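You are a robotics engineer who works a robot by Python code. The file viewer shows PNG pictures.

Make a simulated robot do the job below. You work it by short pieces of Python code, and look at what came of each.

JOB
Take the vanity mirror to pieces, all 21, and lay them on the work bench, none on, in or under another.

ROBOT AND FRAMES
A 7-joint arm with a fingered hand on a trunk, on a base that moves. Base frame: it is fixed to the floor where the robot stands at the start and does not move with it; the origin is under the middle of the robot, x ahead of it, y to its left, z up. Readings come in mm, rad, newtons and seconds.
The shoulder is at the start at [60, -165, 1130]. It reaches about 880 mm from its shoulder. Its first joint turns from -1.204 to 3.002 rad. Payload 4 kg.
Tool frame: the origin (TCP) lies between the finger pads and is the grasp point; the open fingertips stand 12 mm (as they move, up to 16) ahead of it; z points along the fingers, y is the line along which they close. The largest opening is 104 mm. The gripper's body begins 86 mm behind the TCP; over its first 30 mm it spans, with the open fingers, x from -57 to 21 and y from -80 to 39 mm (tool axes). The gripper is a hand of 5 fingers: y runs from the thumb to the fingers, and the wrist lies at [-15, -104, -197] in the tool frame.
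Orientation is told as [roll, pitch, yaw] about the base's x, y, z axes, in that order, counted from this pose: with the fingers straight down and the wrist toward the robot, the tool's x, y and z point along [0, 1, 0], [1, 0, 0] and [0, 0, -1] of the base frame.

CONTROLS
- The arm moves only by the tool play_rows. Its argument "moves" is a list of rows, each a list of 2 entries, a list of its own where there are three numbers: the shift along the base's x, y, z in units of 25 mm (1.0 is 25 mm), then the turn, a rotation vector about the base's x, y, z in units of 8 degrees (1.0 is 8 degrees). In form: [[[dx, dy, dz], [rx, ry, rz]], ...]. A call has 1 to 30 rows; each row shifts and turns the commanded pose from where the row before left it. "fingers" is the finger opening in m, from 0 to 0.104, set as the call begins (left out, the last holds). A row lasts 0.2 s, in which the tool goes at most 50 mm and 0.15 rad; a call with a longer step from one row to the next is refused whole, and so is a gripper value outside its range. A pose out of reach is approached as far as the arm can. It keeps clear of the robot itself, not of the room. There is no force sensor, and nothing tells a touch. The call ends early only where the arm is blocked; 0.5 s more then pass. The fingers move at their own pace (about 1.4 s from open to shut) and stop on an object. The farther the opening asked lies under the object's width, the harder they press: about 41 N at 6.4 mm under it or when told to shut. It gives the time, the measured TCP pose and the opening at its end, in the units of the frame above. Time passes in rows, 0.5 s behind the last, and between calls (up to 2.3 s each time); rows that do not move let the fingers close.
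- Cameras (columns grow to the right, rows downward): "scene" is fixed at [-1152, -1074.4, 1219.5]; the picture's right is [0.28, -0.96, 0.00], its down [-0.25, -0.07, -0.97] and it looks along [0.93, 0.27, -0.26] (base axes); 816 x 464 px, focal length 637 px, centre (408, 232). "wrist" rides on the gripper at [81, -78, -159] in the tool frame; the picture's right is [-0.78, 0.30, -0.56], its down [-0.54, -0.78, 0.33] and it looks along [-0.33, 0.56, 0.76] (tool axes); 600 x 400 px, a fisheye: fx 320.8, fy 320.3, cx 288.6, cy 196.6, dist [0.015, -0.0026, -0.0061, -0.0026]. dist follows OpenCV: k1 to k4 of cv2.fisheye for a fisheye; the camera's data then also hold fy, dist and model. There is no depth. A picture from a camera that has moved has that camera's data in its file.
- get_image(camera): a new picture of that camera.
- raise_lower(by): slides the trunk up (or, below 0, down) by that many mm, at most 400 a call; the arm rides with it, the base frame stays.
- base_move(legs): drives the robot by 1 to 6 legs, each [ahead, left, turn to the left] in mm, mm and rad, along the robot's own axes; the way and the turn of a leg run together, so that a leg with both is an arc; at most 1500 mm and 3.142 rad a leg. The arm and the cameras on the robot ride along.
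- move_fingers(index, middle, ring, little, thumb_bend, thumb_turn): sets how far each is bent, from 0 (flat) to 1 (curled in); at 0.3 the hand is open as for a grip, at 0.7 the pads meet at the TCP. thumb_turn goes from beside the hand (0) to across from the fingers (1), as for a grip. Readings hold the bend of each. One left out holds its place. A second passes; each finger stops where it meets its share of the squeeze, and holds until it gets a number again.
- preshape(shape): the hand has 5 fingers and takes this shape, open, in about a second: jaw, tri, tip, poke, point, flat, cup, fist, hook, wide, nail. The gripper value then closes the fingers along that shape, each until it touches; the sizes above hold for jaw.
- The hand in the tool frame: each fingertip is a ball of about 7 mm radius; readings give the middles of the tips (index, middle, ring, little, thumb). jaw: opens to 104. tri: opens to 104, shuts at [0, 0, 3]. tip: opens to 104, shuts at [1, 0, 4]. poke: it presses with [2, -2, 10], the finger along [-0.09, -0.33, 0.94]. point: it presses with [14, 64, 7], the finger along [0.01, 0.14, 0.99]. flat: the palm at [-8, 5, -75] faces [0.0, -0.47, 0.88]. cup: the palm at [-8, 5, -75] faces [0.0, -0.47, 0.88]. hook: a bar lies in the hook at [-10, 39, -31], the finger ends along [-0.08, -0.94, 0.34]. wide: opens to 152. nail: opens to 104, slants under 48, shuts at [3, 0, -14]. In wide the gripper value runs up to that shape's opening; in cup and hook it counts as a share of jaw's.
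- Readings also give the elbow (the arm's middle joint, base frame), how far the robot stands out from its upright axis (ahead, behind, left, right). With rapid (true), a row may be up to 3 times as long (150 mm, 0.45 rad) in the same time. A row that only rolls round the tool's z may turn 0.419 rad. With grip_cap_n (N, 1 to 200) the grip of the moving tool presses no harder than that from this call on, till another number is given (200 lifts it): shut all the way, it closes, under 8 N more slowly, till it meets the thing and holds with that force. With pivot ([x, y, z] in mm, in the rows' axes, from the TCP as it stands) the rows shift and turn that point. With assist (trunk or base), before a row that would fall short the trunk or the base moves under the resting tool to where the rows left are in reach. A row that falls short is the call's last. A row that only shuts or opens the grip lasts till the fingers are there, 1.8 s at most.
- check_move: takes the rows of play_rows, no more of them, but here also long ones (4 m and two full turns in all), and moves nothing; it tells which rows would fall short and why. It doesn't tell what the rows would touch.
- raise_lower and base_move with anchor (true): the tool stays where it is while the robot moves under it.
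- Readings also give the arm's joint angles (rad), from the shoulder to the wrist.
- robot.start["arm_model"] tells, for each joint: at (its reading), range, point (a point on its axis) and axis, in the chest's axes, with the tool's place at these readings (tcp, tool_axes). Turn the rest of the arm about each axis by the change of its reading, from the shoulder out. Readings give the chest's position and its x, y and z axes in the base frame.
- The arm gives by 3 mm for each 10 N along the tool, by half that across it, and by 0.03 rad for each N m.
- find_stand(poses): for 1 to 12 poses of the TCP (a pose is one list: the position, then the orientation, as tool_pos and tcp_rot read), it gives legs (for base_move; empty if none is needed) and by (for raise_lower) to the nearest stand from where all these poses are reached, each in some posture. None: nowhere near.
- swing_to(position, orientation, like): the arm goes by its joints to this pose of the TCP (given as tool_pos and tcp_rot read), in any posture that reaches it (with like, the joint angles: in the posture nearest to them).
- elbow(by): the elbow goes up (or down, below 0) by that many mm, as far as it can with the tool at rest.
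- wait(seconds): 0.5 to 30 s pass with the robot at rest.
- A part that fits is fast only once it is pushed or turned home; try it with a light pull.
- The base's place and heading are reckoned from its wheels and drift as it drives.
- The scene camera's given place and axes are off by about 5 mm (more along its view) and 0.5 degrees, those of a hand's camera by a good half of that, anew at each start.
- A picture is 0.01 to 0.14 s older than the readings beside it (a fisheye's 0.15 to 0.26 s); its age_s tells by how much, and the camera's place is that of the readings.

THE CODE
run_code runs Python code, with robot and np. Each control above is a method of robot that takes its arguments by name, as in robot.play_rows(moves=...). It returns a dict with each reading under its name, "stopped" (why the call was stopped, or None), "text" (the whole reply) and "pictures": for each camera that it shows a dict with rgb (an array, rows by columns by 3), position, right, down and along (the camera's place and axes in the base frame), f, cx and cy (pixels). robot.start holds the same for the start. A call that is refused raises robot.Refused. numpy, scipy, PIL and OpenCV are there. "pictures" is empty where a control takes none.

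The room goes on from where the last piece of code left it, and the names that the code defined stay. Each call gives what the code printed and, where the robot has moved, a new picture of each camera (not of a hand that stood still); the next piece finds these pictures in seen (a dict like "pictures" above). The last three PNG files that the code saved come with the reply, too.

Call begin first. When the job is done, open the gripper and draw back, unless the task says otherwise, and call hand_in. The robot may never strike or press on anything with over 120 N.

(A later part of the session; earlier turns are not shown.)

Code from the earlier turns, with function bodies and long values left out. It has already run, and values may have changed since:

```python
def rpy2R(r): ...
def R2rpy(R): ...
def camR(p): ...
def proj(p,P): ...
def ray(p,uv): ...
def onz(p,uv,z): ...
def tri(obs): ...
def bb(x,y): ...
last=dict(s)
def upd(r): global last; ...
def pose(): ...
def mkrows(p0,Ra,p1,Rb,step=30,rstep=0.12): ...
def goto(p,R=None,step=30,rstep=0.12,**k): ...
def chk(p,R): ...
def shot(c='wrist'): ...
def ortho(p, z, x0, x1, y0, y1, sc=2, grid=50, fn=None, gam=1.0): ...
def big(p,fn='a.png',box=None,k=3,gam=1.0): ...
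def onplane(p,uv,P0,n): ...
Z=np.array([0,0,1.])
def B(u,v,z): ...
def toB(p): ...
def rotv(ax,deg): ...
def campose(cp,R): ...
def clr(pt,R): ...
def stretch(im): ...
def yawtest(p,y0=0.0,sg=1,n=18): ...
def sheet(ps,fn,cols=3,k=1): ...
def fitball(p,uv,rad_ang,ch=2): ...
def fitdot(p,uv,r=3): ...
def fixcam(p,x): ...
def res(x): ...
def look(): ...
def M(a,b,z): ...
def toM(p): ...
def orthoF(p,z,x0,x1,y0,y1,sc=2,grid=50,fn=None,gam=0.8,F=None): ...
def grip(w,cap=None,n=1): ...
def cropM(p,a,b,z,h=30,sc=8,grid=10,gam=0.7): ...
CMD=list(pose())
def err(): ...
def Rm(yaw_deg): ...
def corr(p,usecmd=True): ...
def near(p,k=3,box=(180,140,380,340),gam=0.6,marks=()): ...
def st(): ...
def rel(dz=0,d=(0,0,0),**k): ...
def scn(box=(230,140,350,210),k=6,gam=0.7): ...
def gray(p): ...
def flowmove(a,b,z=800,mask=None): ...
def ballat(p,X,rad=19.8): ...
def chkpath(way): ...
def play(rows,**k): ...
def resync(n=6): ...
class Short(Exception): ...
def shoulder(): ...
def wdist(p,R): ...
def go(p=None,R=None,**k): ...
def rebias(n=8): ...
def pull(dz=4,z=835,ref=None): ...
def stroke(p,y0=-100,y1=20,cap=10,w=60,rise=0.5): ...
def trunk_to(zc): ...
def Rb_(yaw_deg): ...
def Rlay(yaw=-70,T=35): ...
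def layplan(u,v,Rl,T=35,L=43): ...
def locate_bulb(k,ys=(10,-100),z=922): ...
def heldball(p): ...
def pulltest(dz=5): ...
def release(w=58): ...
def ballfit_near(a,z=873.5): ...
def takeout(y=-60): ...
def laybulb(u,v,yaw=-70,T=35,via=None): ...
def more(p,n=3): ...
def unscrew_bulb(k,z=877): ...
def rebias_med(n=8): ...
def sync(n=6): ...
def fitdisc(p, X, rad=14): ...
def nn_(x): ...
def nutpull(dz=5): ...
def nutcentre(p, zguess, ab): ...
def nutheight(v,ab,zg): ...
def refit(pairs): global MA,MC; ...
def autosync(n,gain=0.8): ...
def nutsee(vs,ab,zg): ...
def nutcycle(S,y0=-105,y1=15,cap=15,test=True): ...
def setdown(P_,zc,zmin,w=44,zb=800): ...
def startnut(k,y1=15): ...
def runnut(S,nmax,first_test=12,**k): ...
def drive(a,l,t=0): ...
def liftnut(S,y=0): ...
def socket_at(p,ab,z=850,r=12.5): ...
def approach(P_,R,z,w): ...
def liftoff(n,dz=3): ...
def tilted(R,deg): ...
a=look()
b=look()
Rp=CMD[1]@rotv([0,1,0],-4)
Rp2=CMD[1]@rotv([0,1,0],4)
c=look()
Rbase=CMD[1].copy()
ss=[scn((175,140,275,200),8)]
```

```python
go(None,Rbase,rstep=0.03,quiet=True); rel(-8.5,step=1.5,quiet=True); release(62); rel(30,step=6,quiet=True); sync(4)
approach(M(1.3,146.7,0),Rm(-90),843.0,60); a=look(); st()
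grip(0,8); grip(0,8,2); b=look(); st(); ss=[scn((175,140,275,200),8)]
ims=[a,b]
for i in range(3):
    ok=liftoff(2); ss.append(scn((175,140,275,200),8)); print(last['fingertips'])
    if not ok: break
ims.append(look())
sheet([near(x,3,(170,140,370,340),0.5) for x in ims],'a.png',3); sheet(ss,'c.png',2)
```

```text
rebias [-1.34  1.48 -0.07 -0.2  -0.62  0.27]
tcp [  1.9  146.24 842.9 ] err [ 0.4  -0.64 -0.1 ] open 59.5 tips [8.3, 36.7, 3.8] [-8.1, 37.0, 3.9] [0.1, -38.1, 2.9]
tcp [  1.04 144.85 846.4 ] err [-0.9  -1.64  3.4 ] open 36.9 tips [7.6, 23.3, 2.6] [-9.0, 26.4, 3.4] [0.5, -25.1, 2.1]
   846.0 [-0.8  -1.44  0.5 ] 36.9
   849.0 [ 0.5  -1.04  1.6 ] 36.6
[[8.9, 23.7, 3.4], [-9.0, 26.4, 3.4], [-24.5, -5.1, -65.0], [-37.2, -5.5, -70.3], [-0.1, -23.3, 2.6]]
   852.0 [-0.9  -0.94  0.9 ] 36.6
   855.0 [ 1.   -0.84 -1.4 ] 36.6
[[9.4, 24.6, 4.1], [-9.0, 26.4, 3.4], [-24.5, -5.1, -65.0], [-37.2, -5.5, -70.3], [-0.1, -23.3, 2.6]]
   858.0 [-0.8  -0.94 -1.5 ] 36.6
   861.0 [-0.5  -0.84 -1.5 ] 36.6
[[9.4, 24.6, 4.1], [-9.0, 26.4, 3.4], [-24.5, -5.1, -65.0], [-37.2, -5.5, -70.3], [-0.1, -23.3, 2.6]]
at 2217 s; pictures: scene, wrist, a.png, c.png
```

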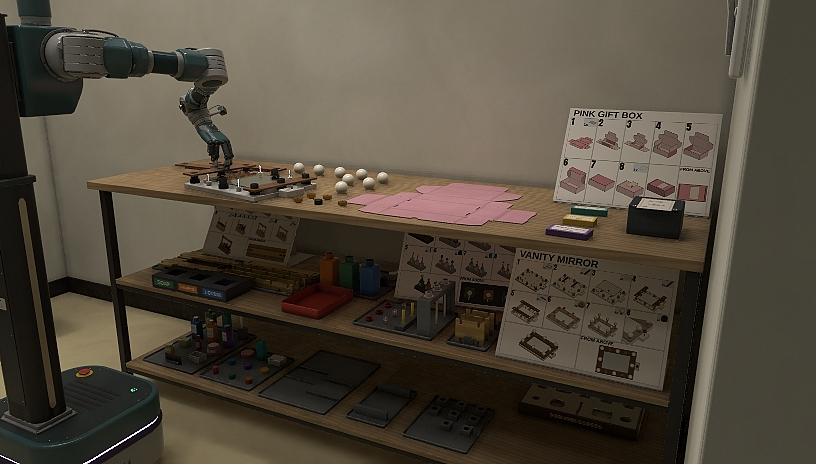

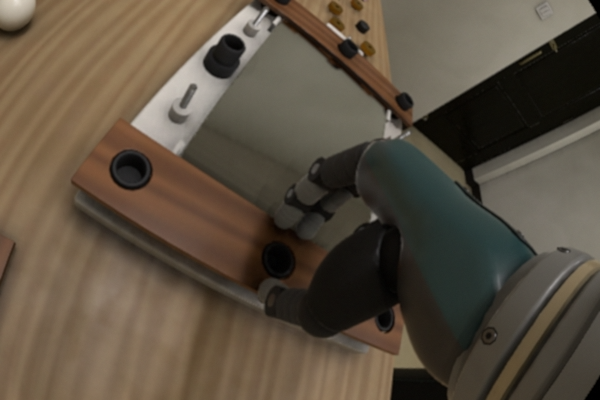

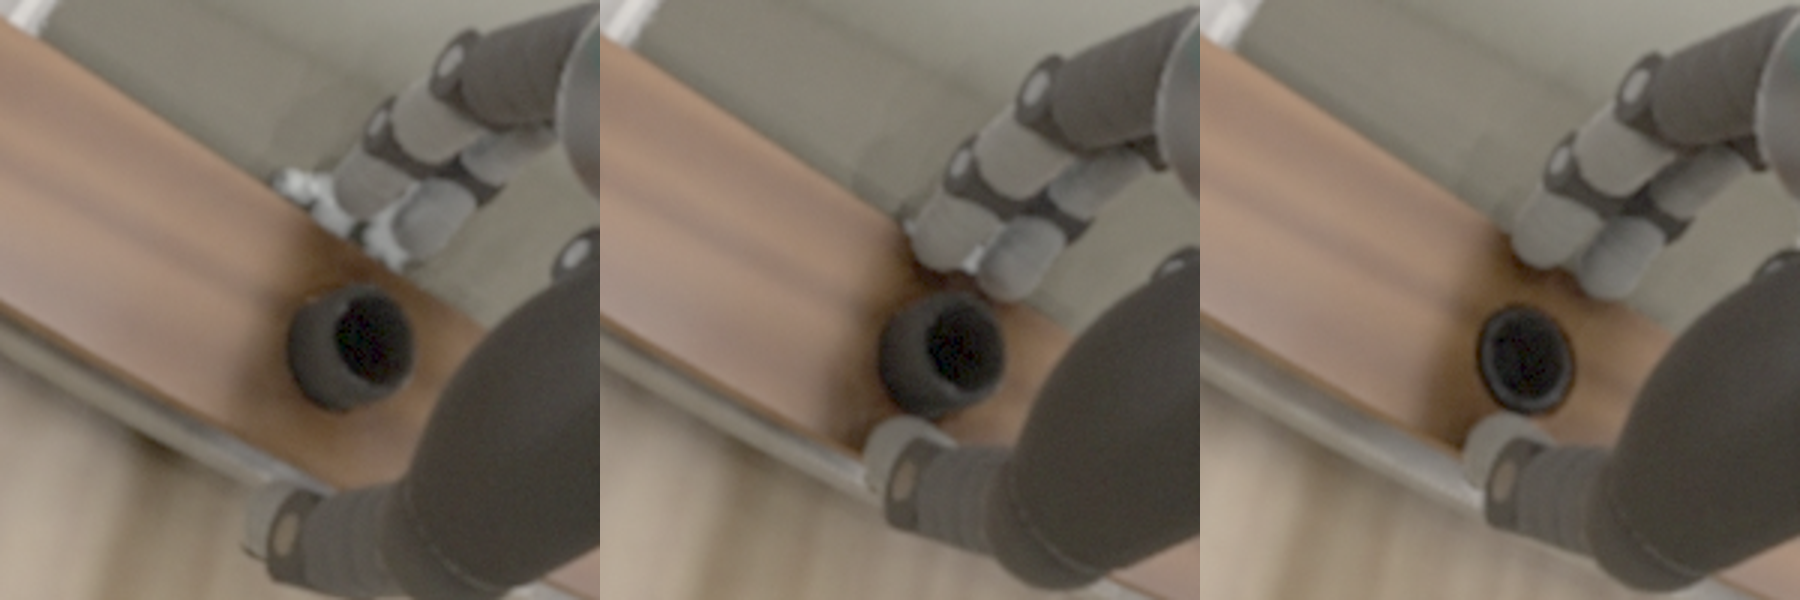

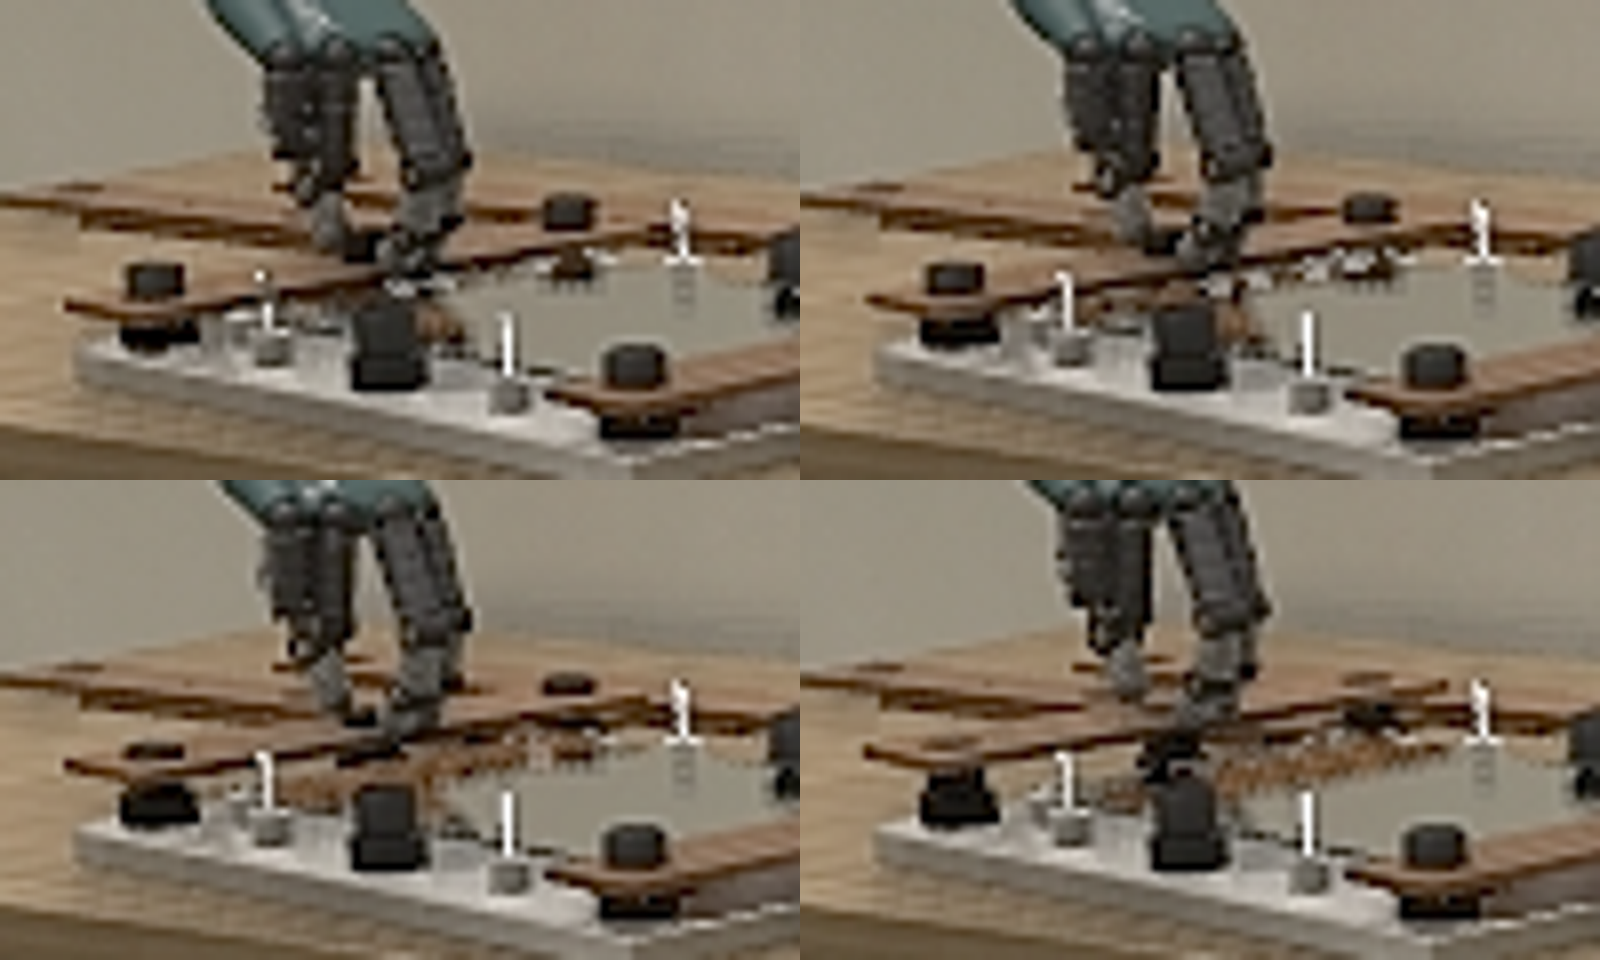

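```python
ok=liftoff(5); print(ok,last['opening'])
assert ok and last['opening']>35.5
P0=toB(CMD[0]); go(B(P0[0],350,876),step=6); go(B(P0[0],400,830),step=6); print(last['opening'])
go(B(655,480,828),step=8); go(None,Rb_(0),rstep=0.05); print(last['opening'])
go(B(768,480,828),step=8,quiet=True); go(B(768,480,824),step=4,quiet=True); go(B(768,480,821),step=3,quiet=True); autosync(3)
def touchdown(z0,zmin,lim=2.0):
    z=z0; P_=CMD[0].copy()
    while True:
        P_[2]=z; go(P_,step=2,quiet=True,check=False); e=err()[0][2]
        if e>lim or z<=zmin: break
        z-=1.5
    print('  down cmd',z,'measured',pose()[0][2]); rel(min(max(e-0.5,0),2.5),quiet=True,check=False)
touchdown(816,811); a=look(); release(54); rel(14,step=4,quiet=True); rel(60); b=look()
sheet([a,b],'a.png',2,1.2)
```

```text
864.0 [-0.4  -0.54  0.9 ] 36.1
   867.0 [ 0.4  -0.34 -0.4 ] 15.4
   870.0 [-0.5  -0.34 -0.4 ] 0.1
   873.0 [-0.8  -1.34  0.  ] 0.1
   876.0 [-0.4  -0.34  0.2 ] 0.1
True 0.1
Traceback (most recent call last):
  File "code95", line 3, in <module>
    assert ok and last['opening']>35.5
           ^^^^^^^^^^^^^^^^^^^^^^^^^^^
AssertionError
at 2222 s; pictures: scene, wrist
```

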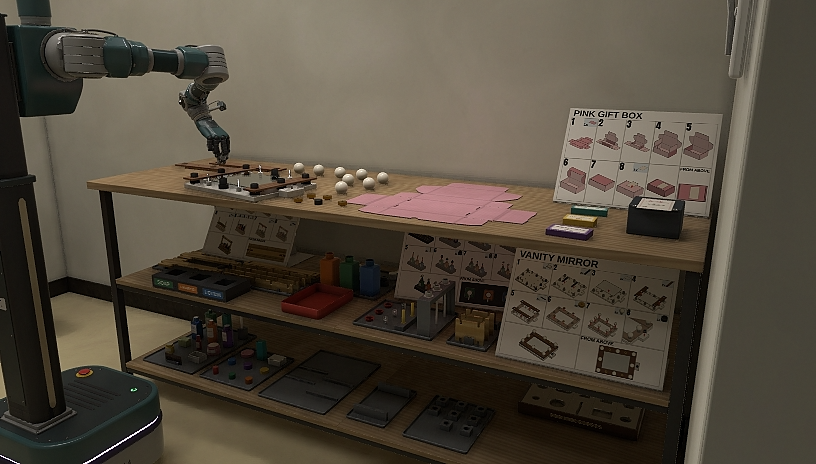

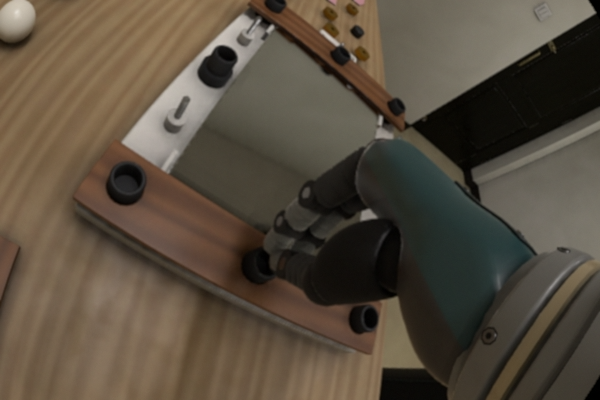

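```python
grip(58); sync(6)
Rt=tilted(Rm(-90),-1.5)
go(M(1.3,146.7,858),Rt); go(M(1.3,146.7,852),quiet=True); go(M(1.3,146.7,848),quiet=True); autosync(3)
ss=[]; ws=[]
for z in (845,843,841.5,840,838.5,837):
    go(M(1.3,146.7,z),step=1.5,quiet=True); w=look(); ws.append(w); t=pose(); f=[(t[0]+t[1]@np.array(last['fingertips'][i]))[2] for i in (0,1,4)]
    print(z,pose()[0][2],np.round(f,1)); ss.append(scn((205,160,320,200),7))
    if err()[0][2]>4: break
sheet(ss,'c.png',2); sheet([ws[0],ws[-1]],'a.png',2,1.3)
```

```text
rebias [ 1.52  0.8   0.38  0.03 -0.04 -0.15]
845 844.5 [841.1 840.8 840.7]
843 843.5 [840.1 839.8 839.7]
841.5 841.6 [838.2 837.9 837.8]
840 842.1 [838.8 838.8 838.2]
838.5 841.3 [838.1 838.6 837.3]
837 841.1 [837.9 838.1 837. ]
at 2236 s; pictures: scene, wrist, c.png, a.png
```

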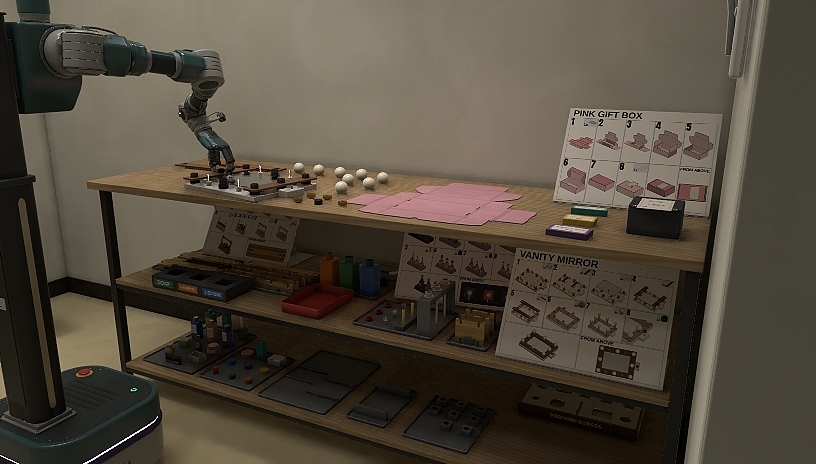

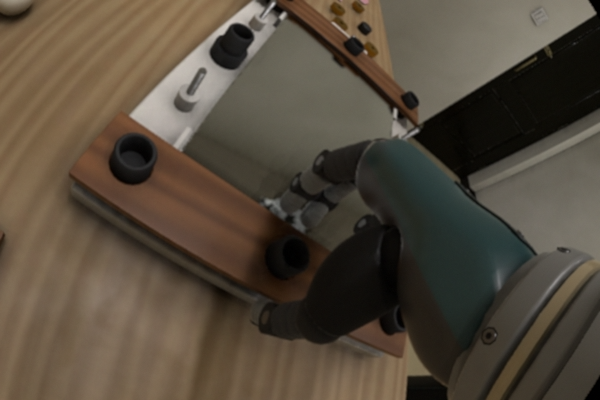

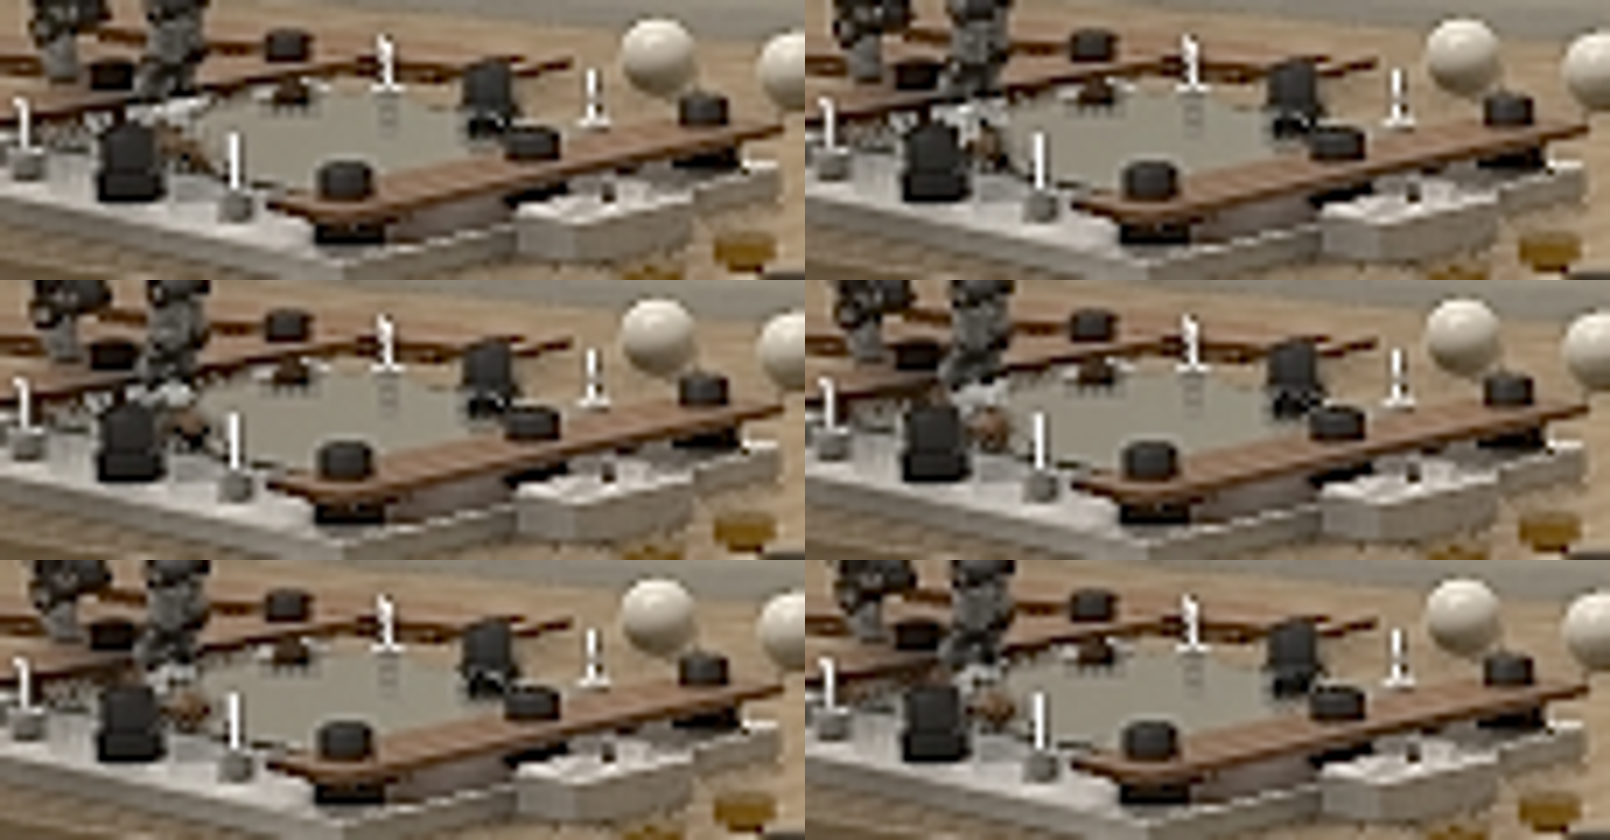

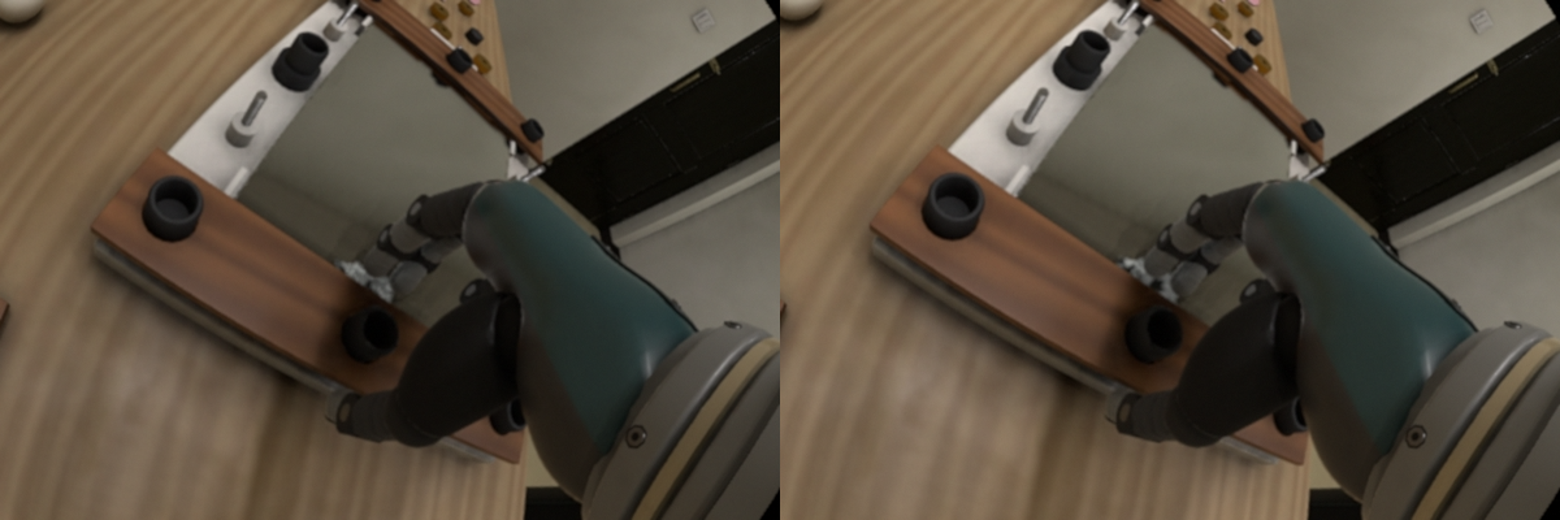

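```python
rel(8,quiet=True); rel(25,quiet=True); go(None,Rm(-90)); sync(4)
go(M(111.5,146.7,875)); approach(M(111.5,146.7,0),Rm(-90),838.0,62); st()
grip(0,20); grip(0,20,1); st()
Ah=M(1,0,0)-M(0,0,0); Bh=M(0,1,0)-M(0,0,0)
def railpose(G,th,ph,lift=0):
    p0,Rr,piv,sock,sg=G
    Rt_=rotv(Bh,-th*sg); p=piv+Rt_@(p0-piv); Rz_=rotv(Z,ph); p=sock+Rz_@(p-sock)
    return p+Z*lift,Rz_@Rt_@Rr
G=(CMD[0].copy(),CMD[1].copy(),M(-120,146.7,832),M(-103.7,146.7,832),1)
ss=[]
for th in (2,4,6,7.5,9,10.5,11.8):
    go(*railpose(G,th,0),step=2,quiet=True); e=err()[0]; print(th,round(CMD[0][2],1),e,last['opening'])
    if th in(6,9,11.8): ss.append(scn((175,125,275,200),6))
    if e[2]<-3.5 or last['opening']<37: break
sheet(ss,'c.png',3)
```

```text
rebias [-0.4  -0.36  0.88  0.19 -0.13 -0.04]
tcp [112.01 145.86 836.9 ] err [ 0.18 -0.97 -1.1 ] open 61.2 tips [10.1, 37.4, 3.1] [-8.5, 37.8, 3.8] [0.2, -39.3, 2.9]
tcp [111.98 145.95 836.9 ] err [ 0.18 -0.87 -1.1 ] open 41.5 tips [7.7, 28.6, 3.8] [-9.1, 29.5, 3.5] [0.1, -30.8, 3.0]
2 846.1 [-1.29 -0.49  0.62] 41.4
4 854.1 [-1.8  -0.42 -0.03] 40.6
6 862.2 [0.86 1.16 0.13] 40.8
7.5 868.2 [-1.63 -0.94  0.63] 40.8
9 874.1 [-0.97  0.09 -0.24] 40.8
10.5 880.1 [-1.07 -1.82 -0.59] 40.8
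11.8 885.2 [-1.19 -1.93 -1.31] 40.8
at 2258 s; pictures: scene, wrist, c.png
```

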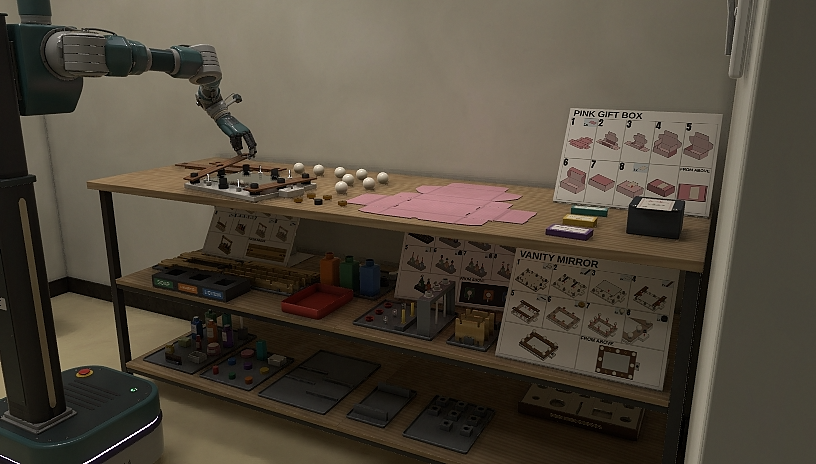

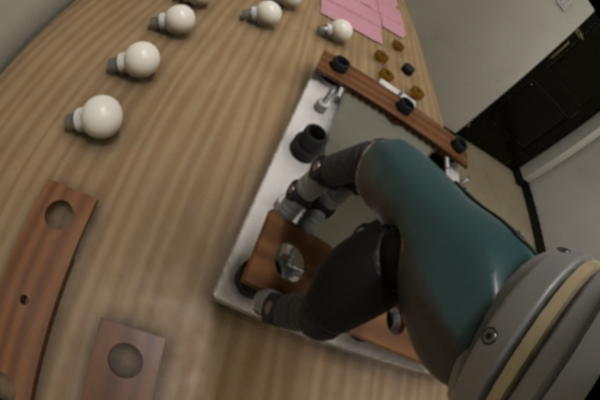

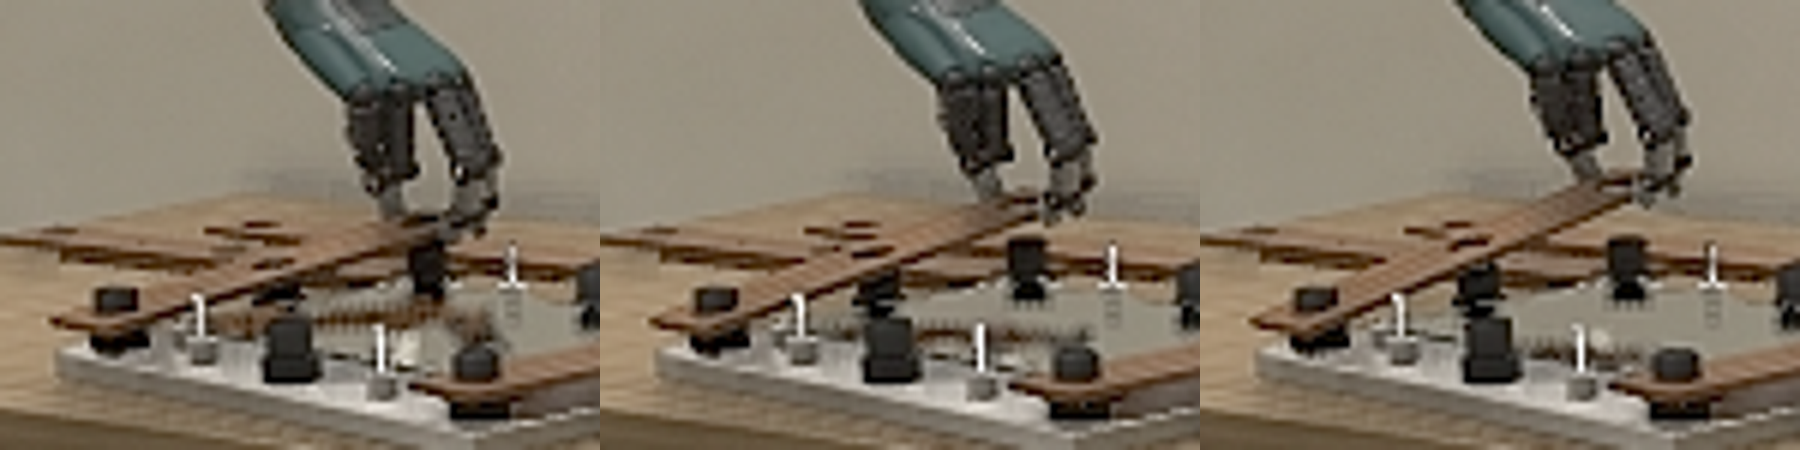

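```python
ss=[]
for ph in (3,7,14,24,35,45):
    go(*railpose(G,12.2,ph),step=5,quiet=True); e=err()[0]; print(ph,e,last['opening'])
    if ph in (14,45): ss.append(scn((150,125,275,200),5))
    if np.linalg.norm(e[:2])>4 or last['opening']<37: raise Short('resists')
for th in (6,0,-3,-5):
    go(*railpose(G,th,45),step=5,quiet=True); e=err()[0]; print(th,round(CMD[0][2],1),e,last['opening'])
ss.append(scn((150,125,275,200),5)); sheet(ss,'c.png',3)
```

```text
3 [-0.22 -0.68  0.61] 40.8
7 [-0.45  0.19 -0.09] 40.8
14 [-1.15 -1.29 -1.09] 40.0
24 [-2.9   0.04 -0.39] 40.0
35 [-2.84 -1.79 -0.79] 40.5
45 [-3.89 -0.91  0.21] 40.5
6 862.2 [-2.58 -0.61  0.53] 40.5
0 838.0 [-3.91 -1.09  1.  ] 40.5
-3 825.9 [-3.51 -0.59  1.32] 40.5
-5 817.8 [-1.78 -1.54  0.8 ] 40.8
at 2273 s; pictures: scene, wrist, c.png
```

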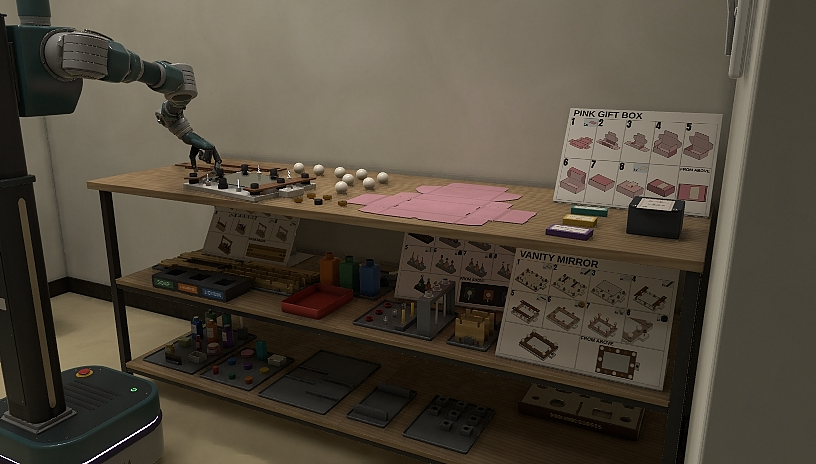

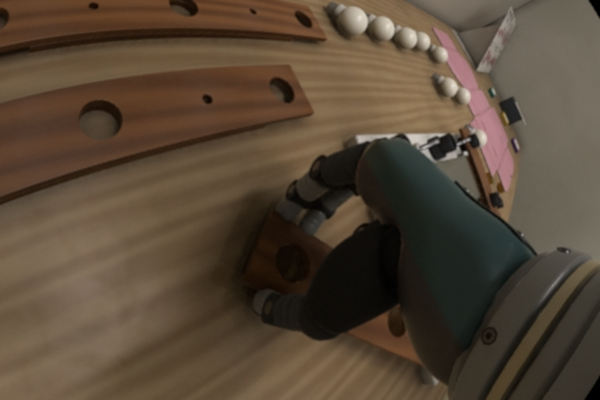

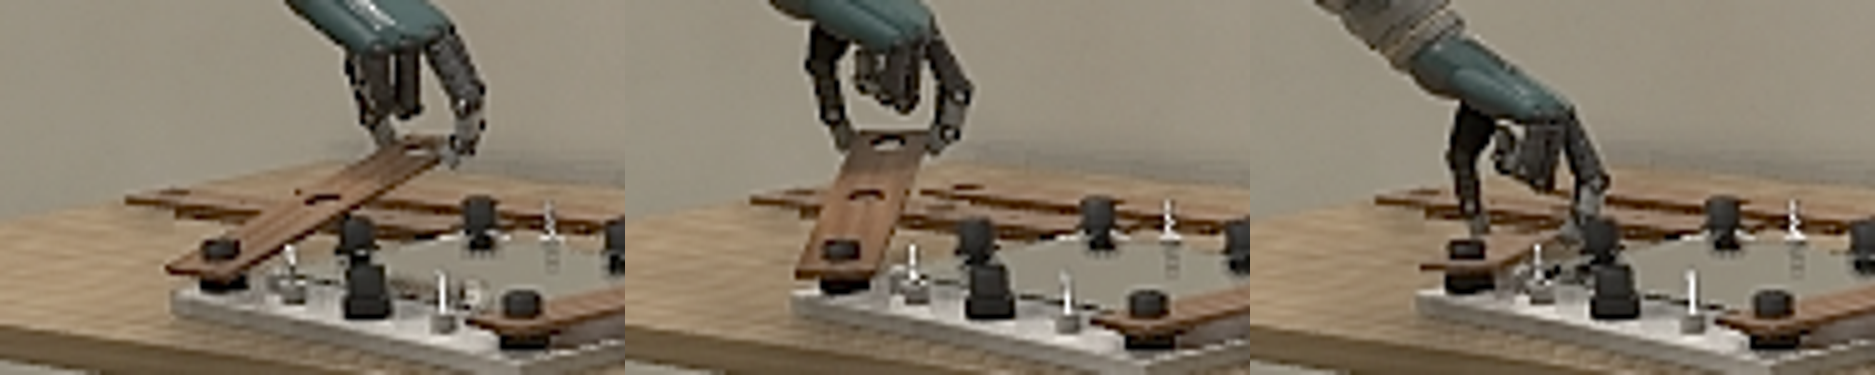

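```python
go(*railpose(G,-6.3,45),step=2,quiet=True); print(pose()[0],err()[0])
grip(48); release(62); rel(20,step=5,quiet=True); rel(25,quiet=True)
d45=rotv(Z,45)@Ah; n45=rotv(Z,45)@Bh; sock=M(-103.7,146.7,0)
RF=lambda x,y,z: sock+d45*x+n45*y+Z*(z-(x-17)*np.tan(np.radians(8.4)))
Rr=rotv(n45,8.4)@Rm(-45); print(Rr[:,2],Rr[:,0])
go(RF(105,0,880),Rm(-45)); sync(4); v=look()
go(RF(105,0,875),Rm(0)); v2=look()
sheet([orthoF(p,838,-40,260,-70,70,3,10,F=RF) for p in (v,v2)],'a.png',2); scn((150,135,275,200),8).save('c.png')
```

```text
[792.4 233.6 813.9] [-3.14 -0.79  1.34]
[-0.13 -0.06 -0.99] [ 0.9   0.41 -0.15]
rebias [-1.18 -0.91  0.84 -0.01 -0.04  0.02]
at 2285 s; pictures: scene, wrist, a.png, c.png
```

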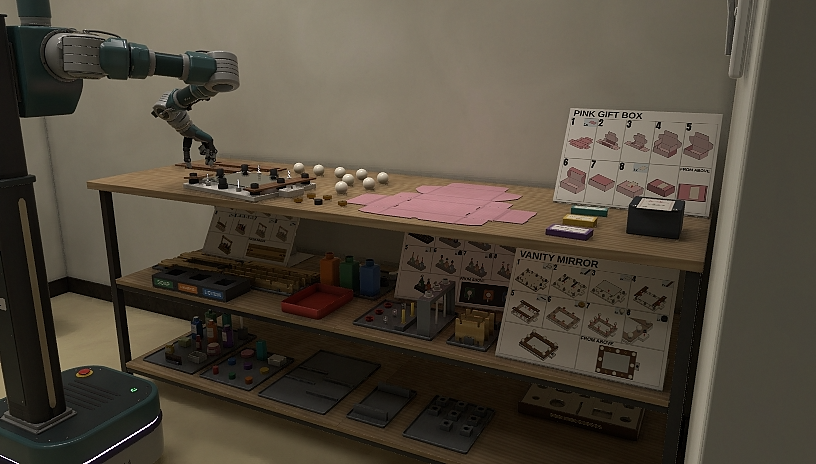

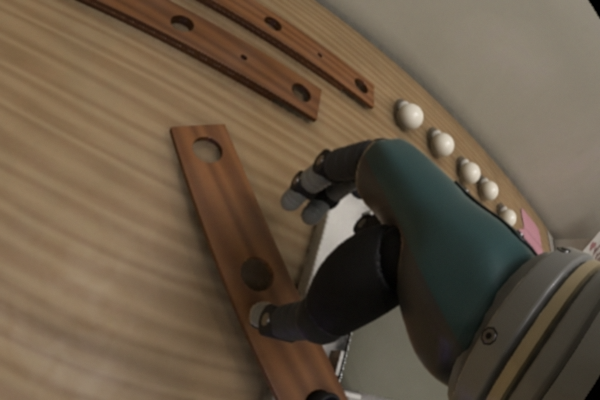

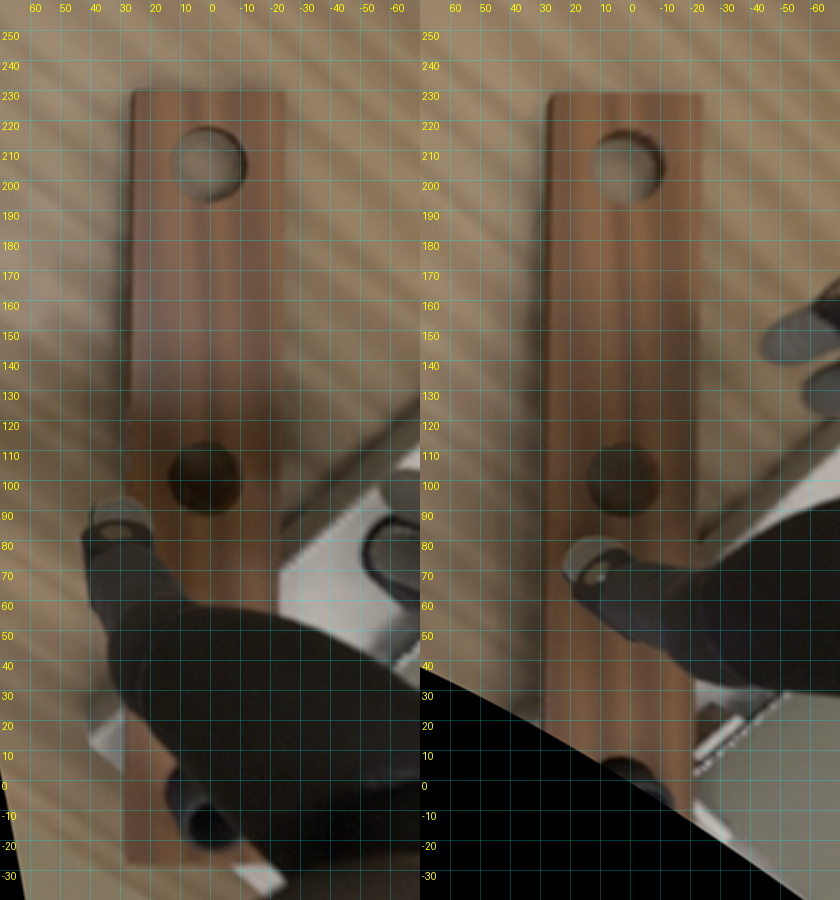

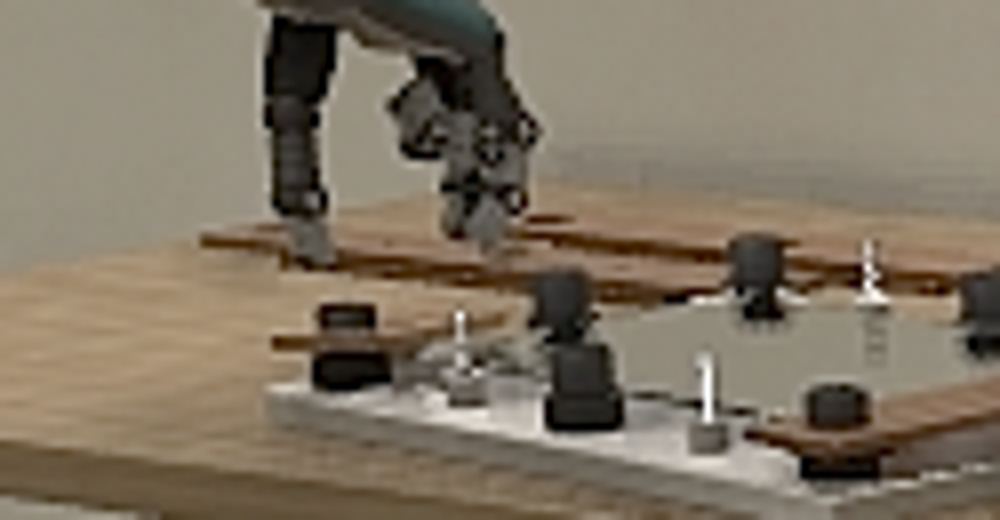

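```python
Rr=rotv(Z,-0.9)@Rr
c=RF(101.5,2,0); c[2]=822.0; tgt=c-Rr[:,2]*3.7
go(tgt-Rr[:,2]*45,Rr,fingers=0.059); 
for d in (38,31,24): go(tgt-Rr[:,2]*d,quiet=True)
autosync(4); go(tgt-Rr[:,2]*5,step=5,quiet=True); go(tgt,step=2,quiet=True); a=look(); st()
grip(0,15); grip(0,15,1); b=look(); st(); ss=[scn((165,140,265,200),6)]
ok=liftoff(3); ss.append(scn((165,140,265,200),6))
if ok and last['opening']>41: ok=liftoff(3); ss.append(scn((165,140,265,200),6))
c_=look(); st()
sheet([near(x,3,(170,140,370,340),0.5) for x in (a,b,c_)],'a.png',3); sheet(ss,'c.png',3)
```

```text
tcp [-30.82 220.58 824.  ] err [ 2.11 -0.45 -1.66] open 59.0 tips [8.8, 36.4, 3.9] [-8.5, 35.2, 4.6] [0.6, -37.0, 3.3]
tcp [-30.82 220.58 823.9 ] err [ 2.11 -0.45 -1.76] open 44.0 tips [8.8, 29.0, 4.9] [-8.1, 28.7, 3.2] [0.5, -31.9, 2.6]
   828.7 [ 1.41 -0.05 -0.76] 44.0
   831.7 [ 1.41 -0.85 -1.66] 44.0
   834.7 [ 0.41 -0.15 -1.76] 44.2
   837.7 [ 1.71 -0.85 -0.66] 43.4
   840.7 [ 0.51 -1.75  0.04] 43.3
   843.7 [ 0.61 -0.75 -1.06] 43.2
tcp [-32.31 219.7  843.1 ] err [ 0.41 -0.75 -0.56] open 43.2 tips [8.8, 29.0, 4.9] [-8.6, 29.1, 5.0] [1.4, -31.0, 3.0]
at 2300 s; pictures: scene, wrist, a.png, c.png
```

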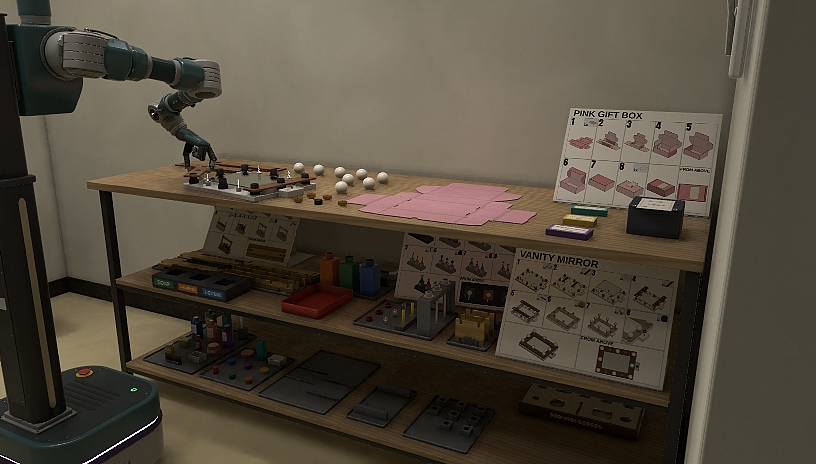

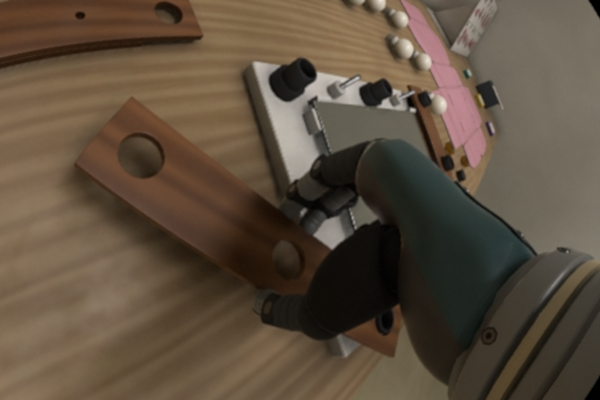

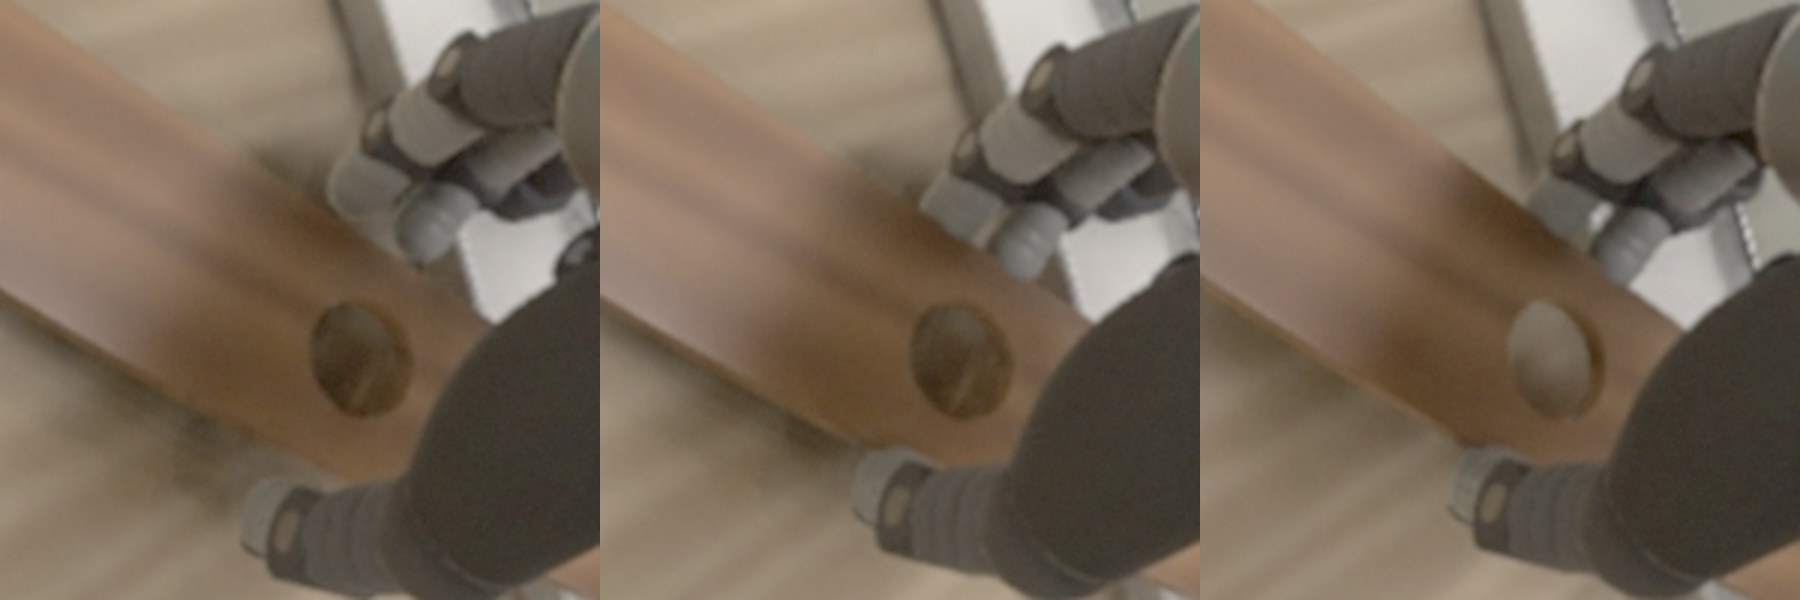

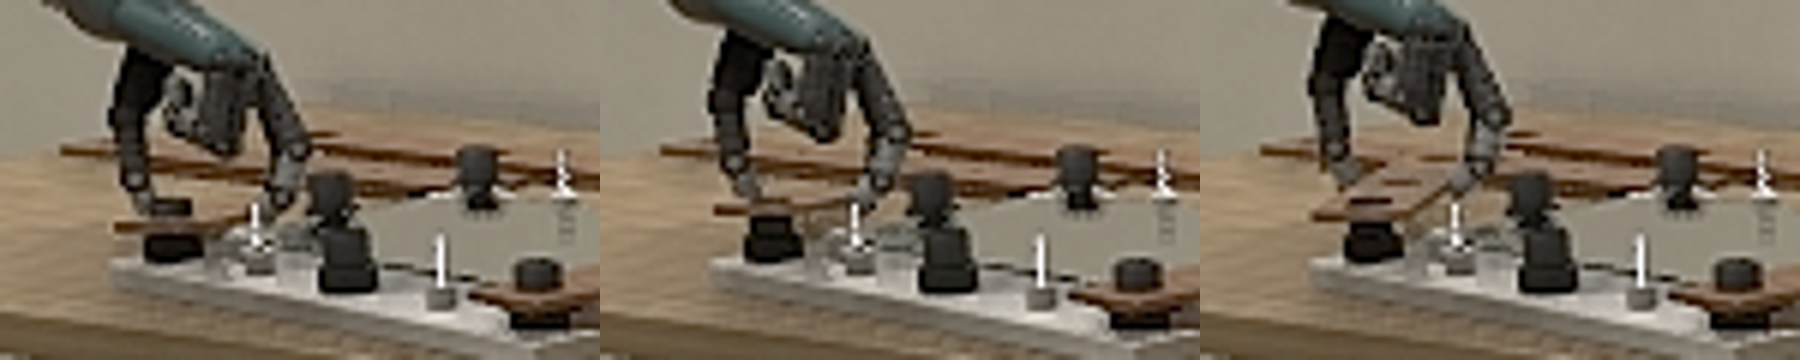

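```python
ss=[]
for i in range(3):
    rel(3.5,d=d45*(1.0 if i==0 else 0),step=1.5,quiet=True); print(err()[0],last['opening']); ss.append(scn((165,140,265,200),6))
    if last['opening']<41: break
sheet(ss,'c.png',3)
```

```text
[-0.2  -2.97 -1.26] 43.2
[ 0.5  -1.67 -0.96] 43.1
[ 1.3  -0.37 -0.66] 43.1
at 2303 s; pictures: scene, wrist, c.png
```

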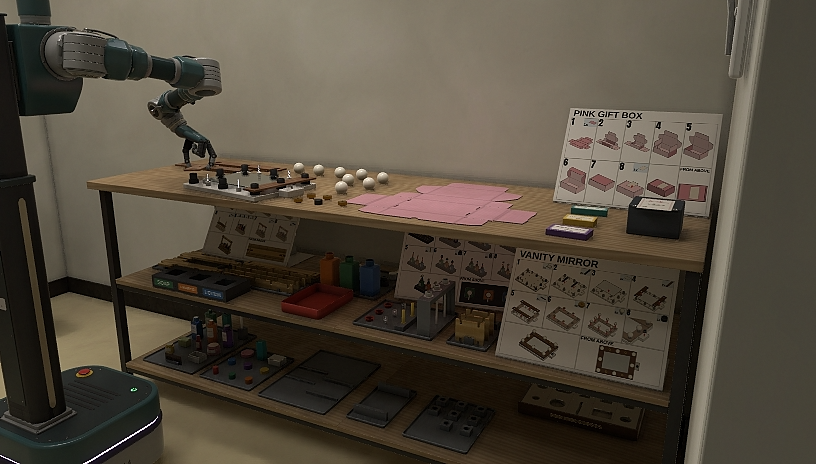

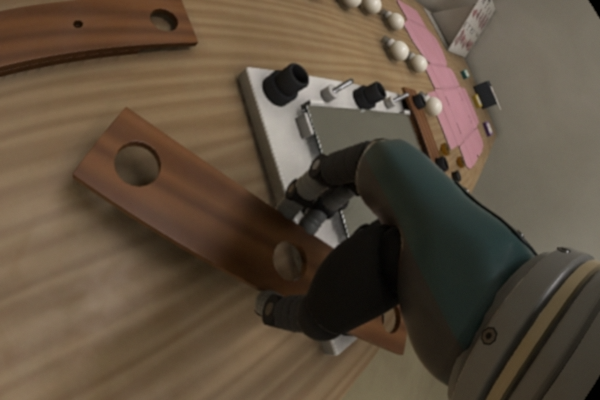

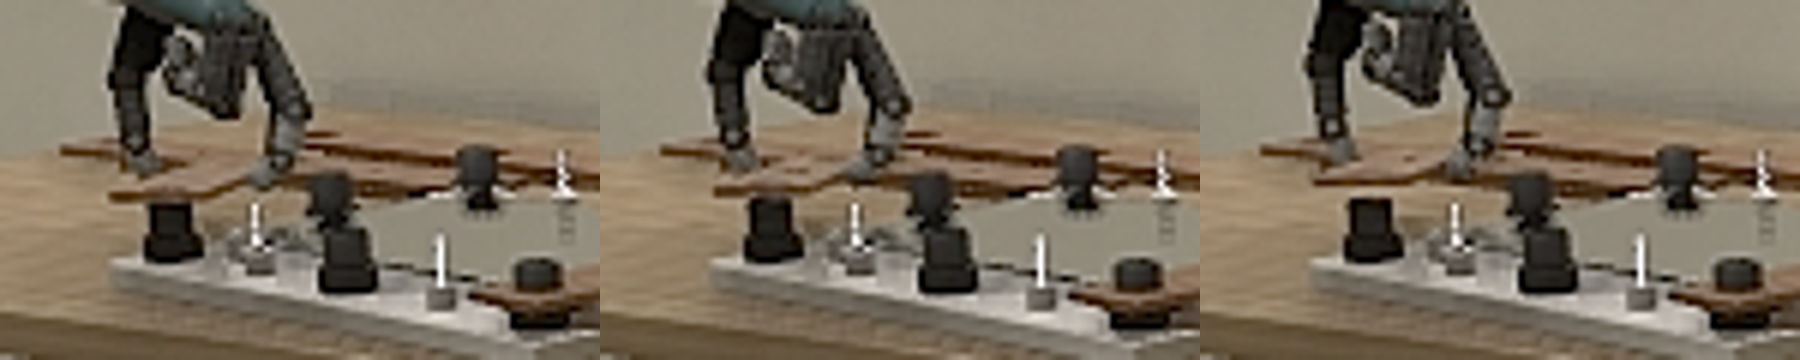

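```python
import inspect
print(st())
print(CMD)
p=look()
from PIL import Image
Image.fromarray(p['rgb']).save('w.png')
s=shot('scene'); Image.fromarray(s['rgb']).save('s.png')
```

```text
tcp [-30.91 221.08 853.5 ] err [ 1.3  -0.37 -0.66] open 43.1 tips [9.6, 27.6, 3.7] [-10.0, 29.7, 4.7] [0.0, -30.4, 2.6]
None
[array([693.2 , 190.27, 854.16]), array([[ 0.91,  0.4 , -0.14],
       [ 0.39, -0.92, -0.06],
       [-0.15, -0.  , -0.99]])]
at 2303 s; pictures: scene, wrist, w.png, s.png
```

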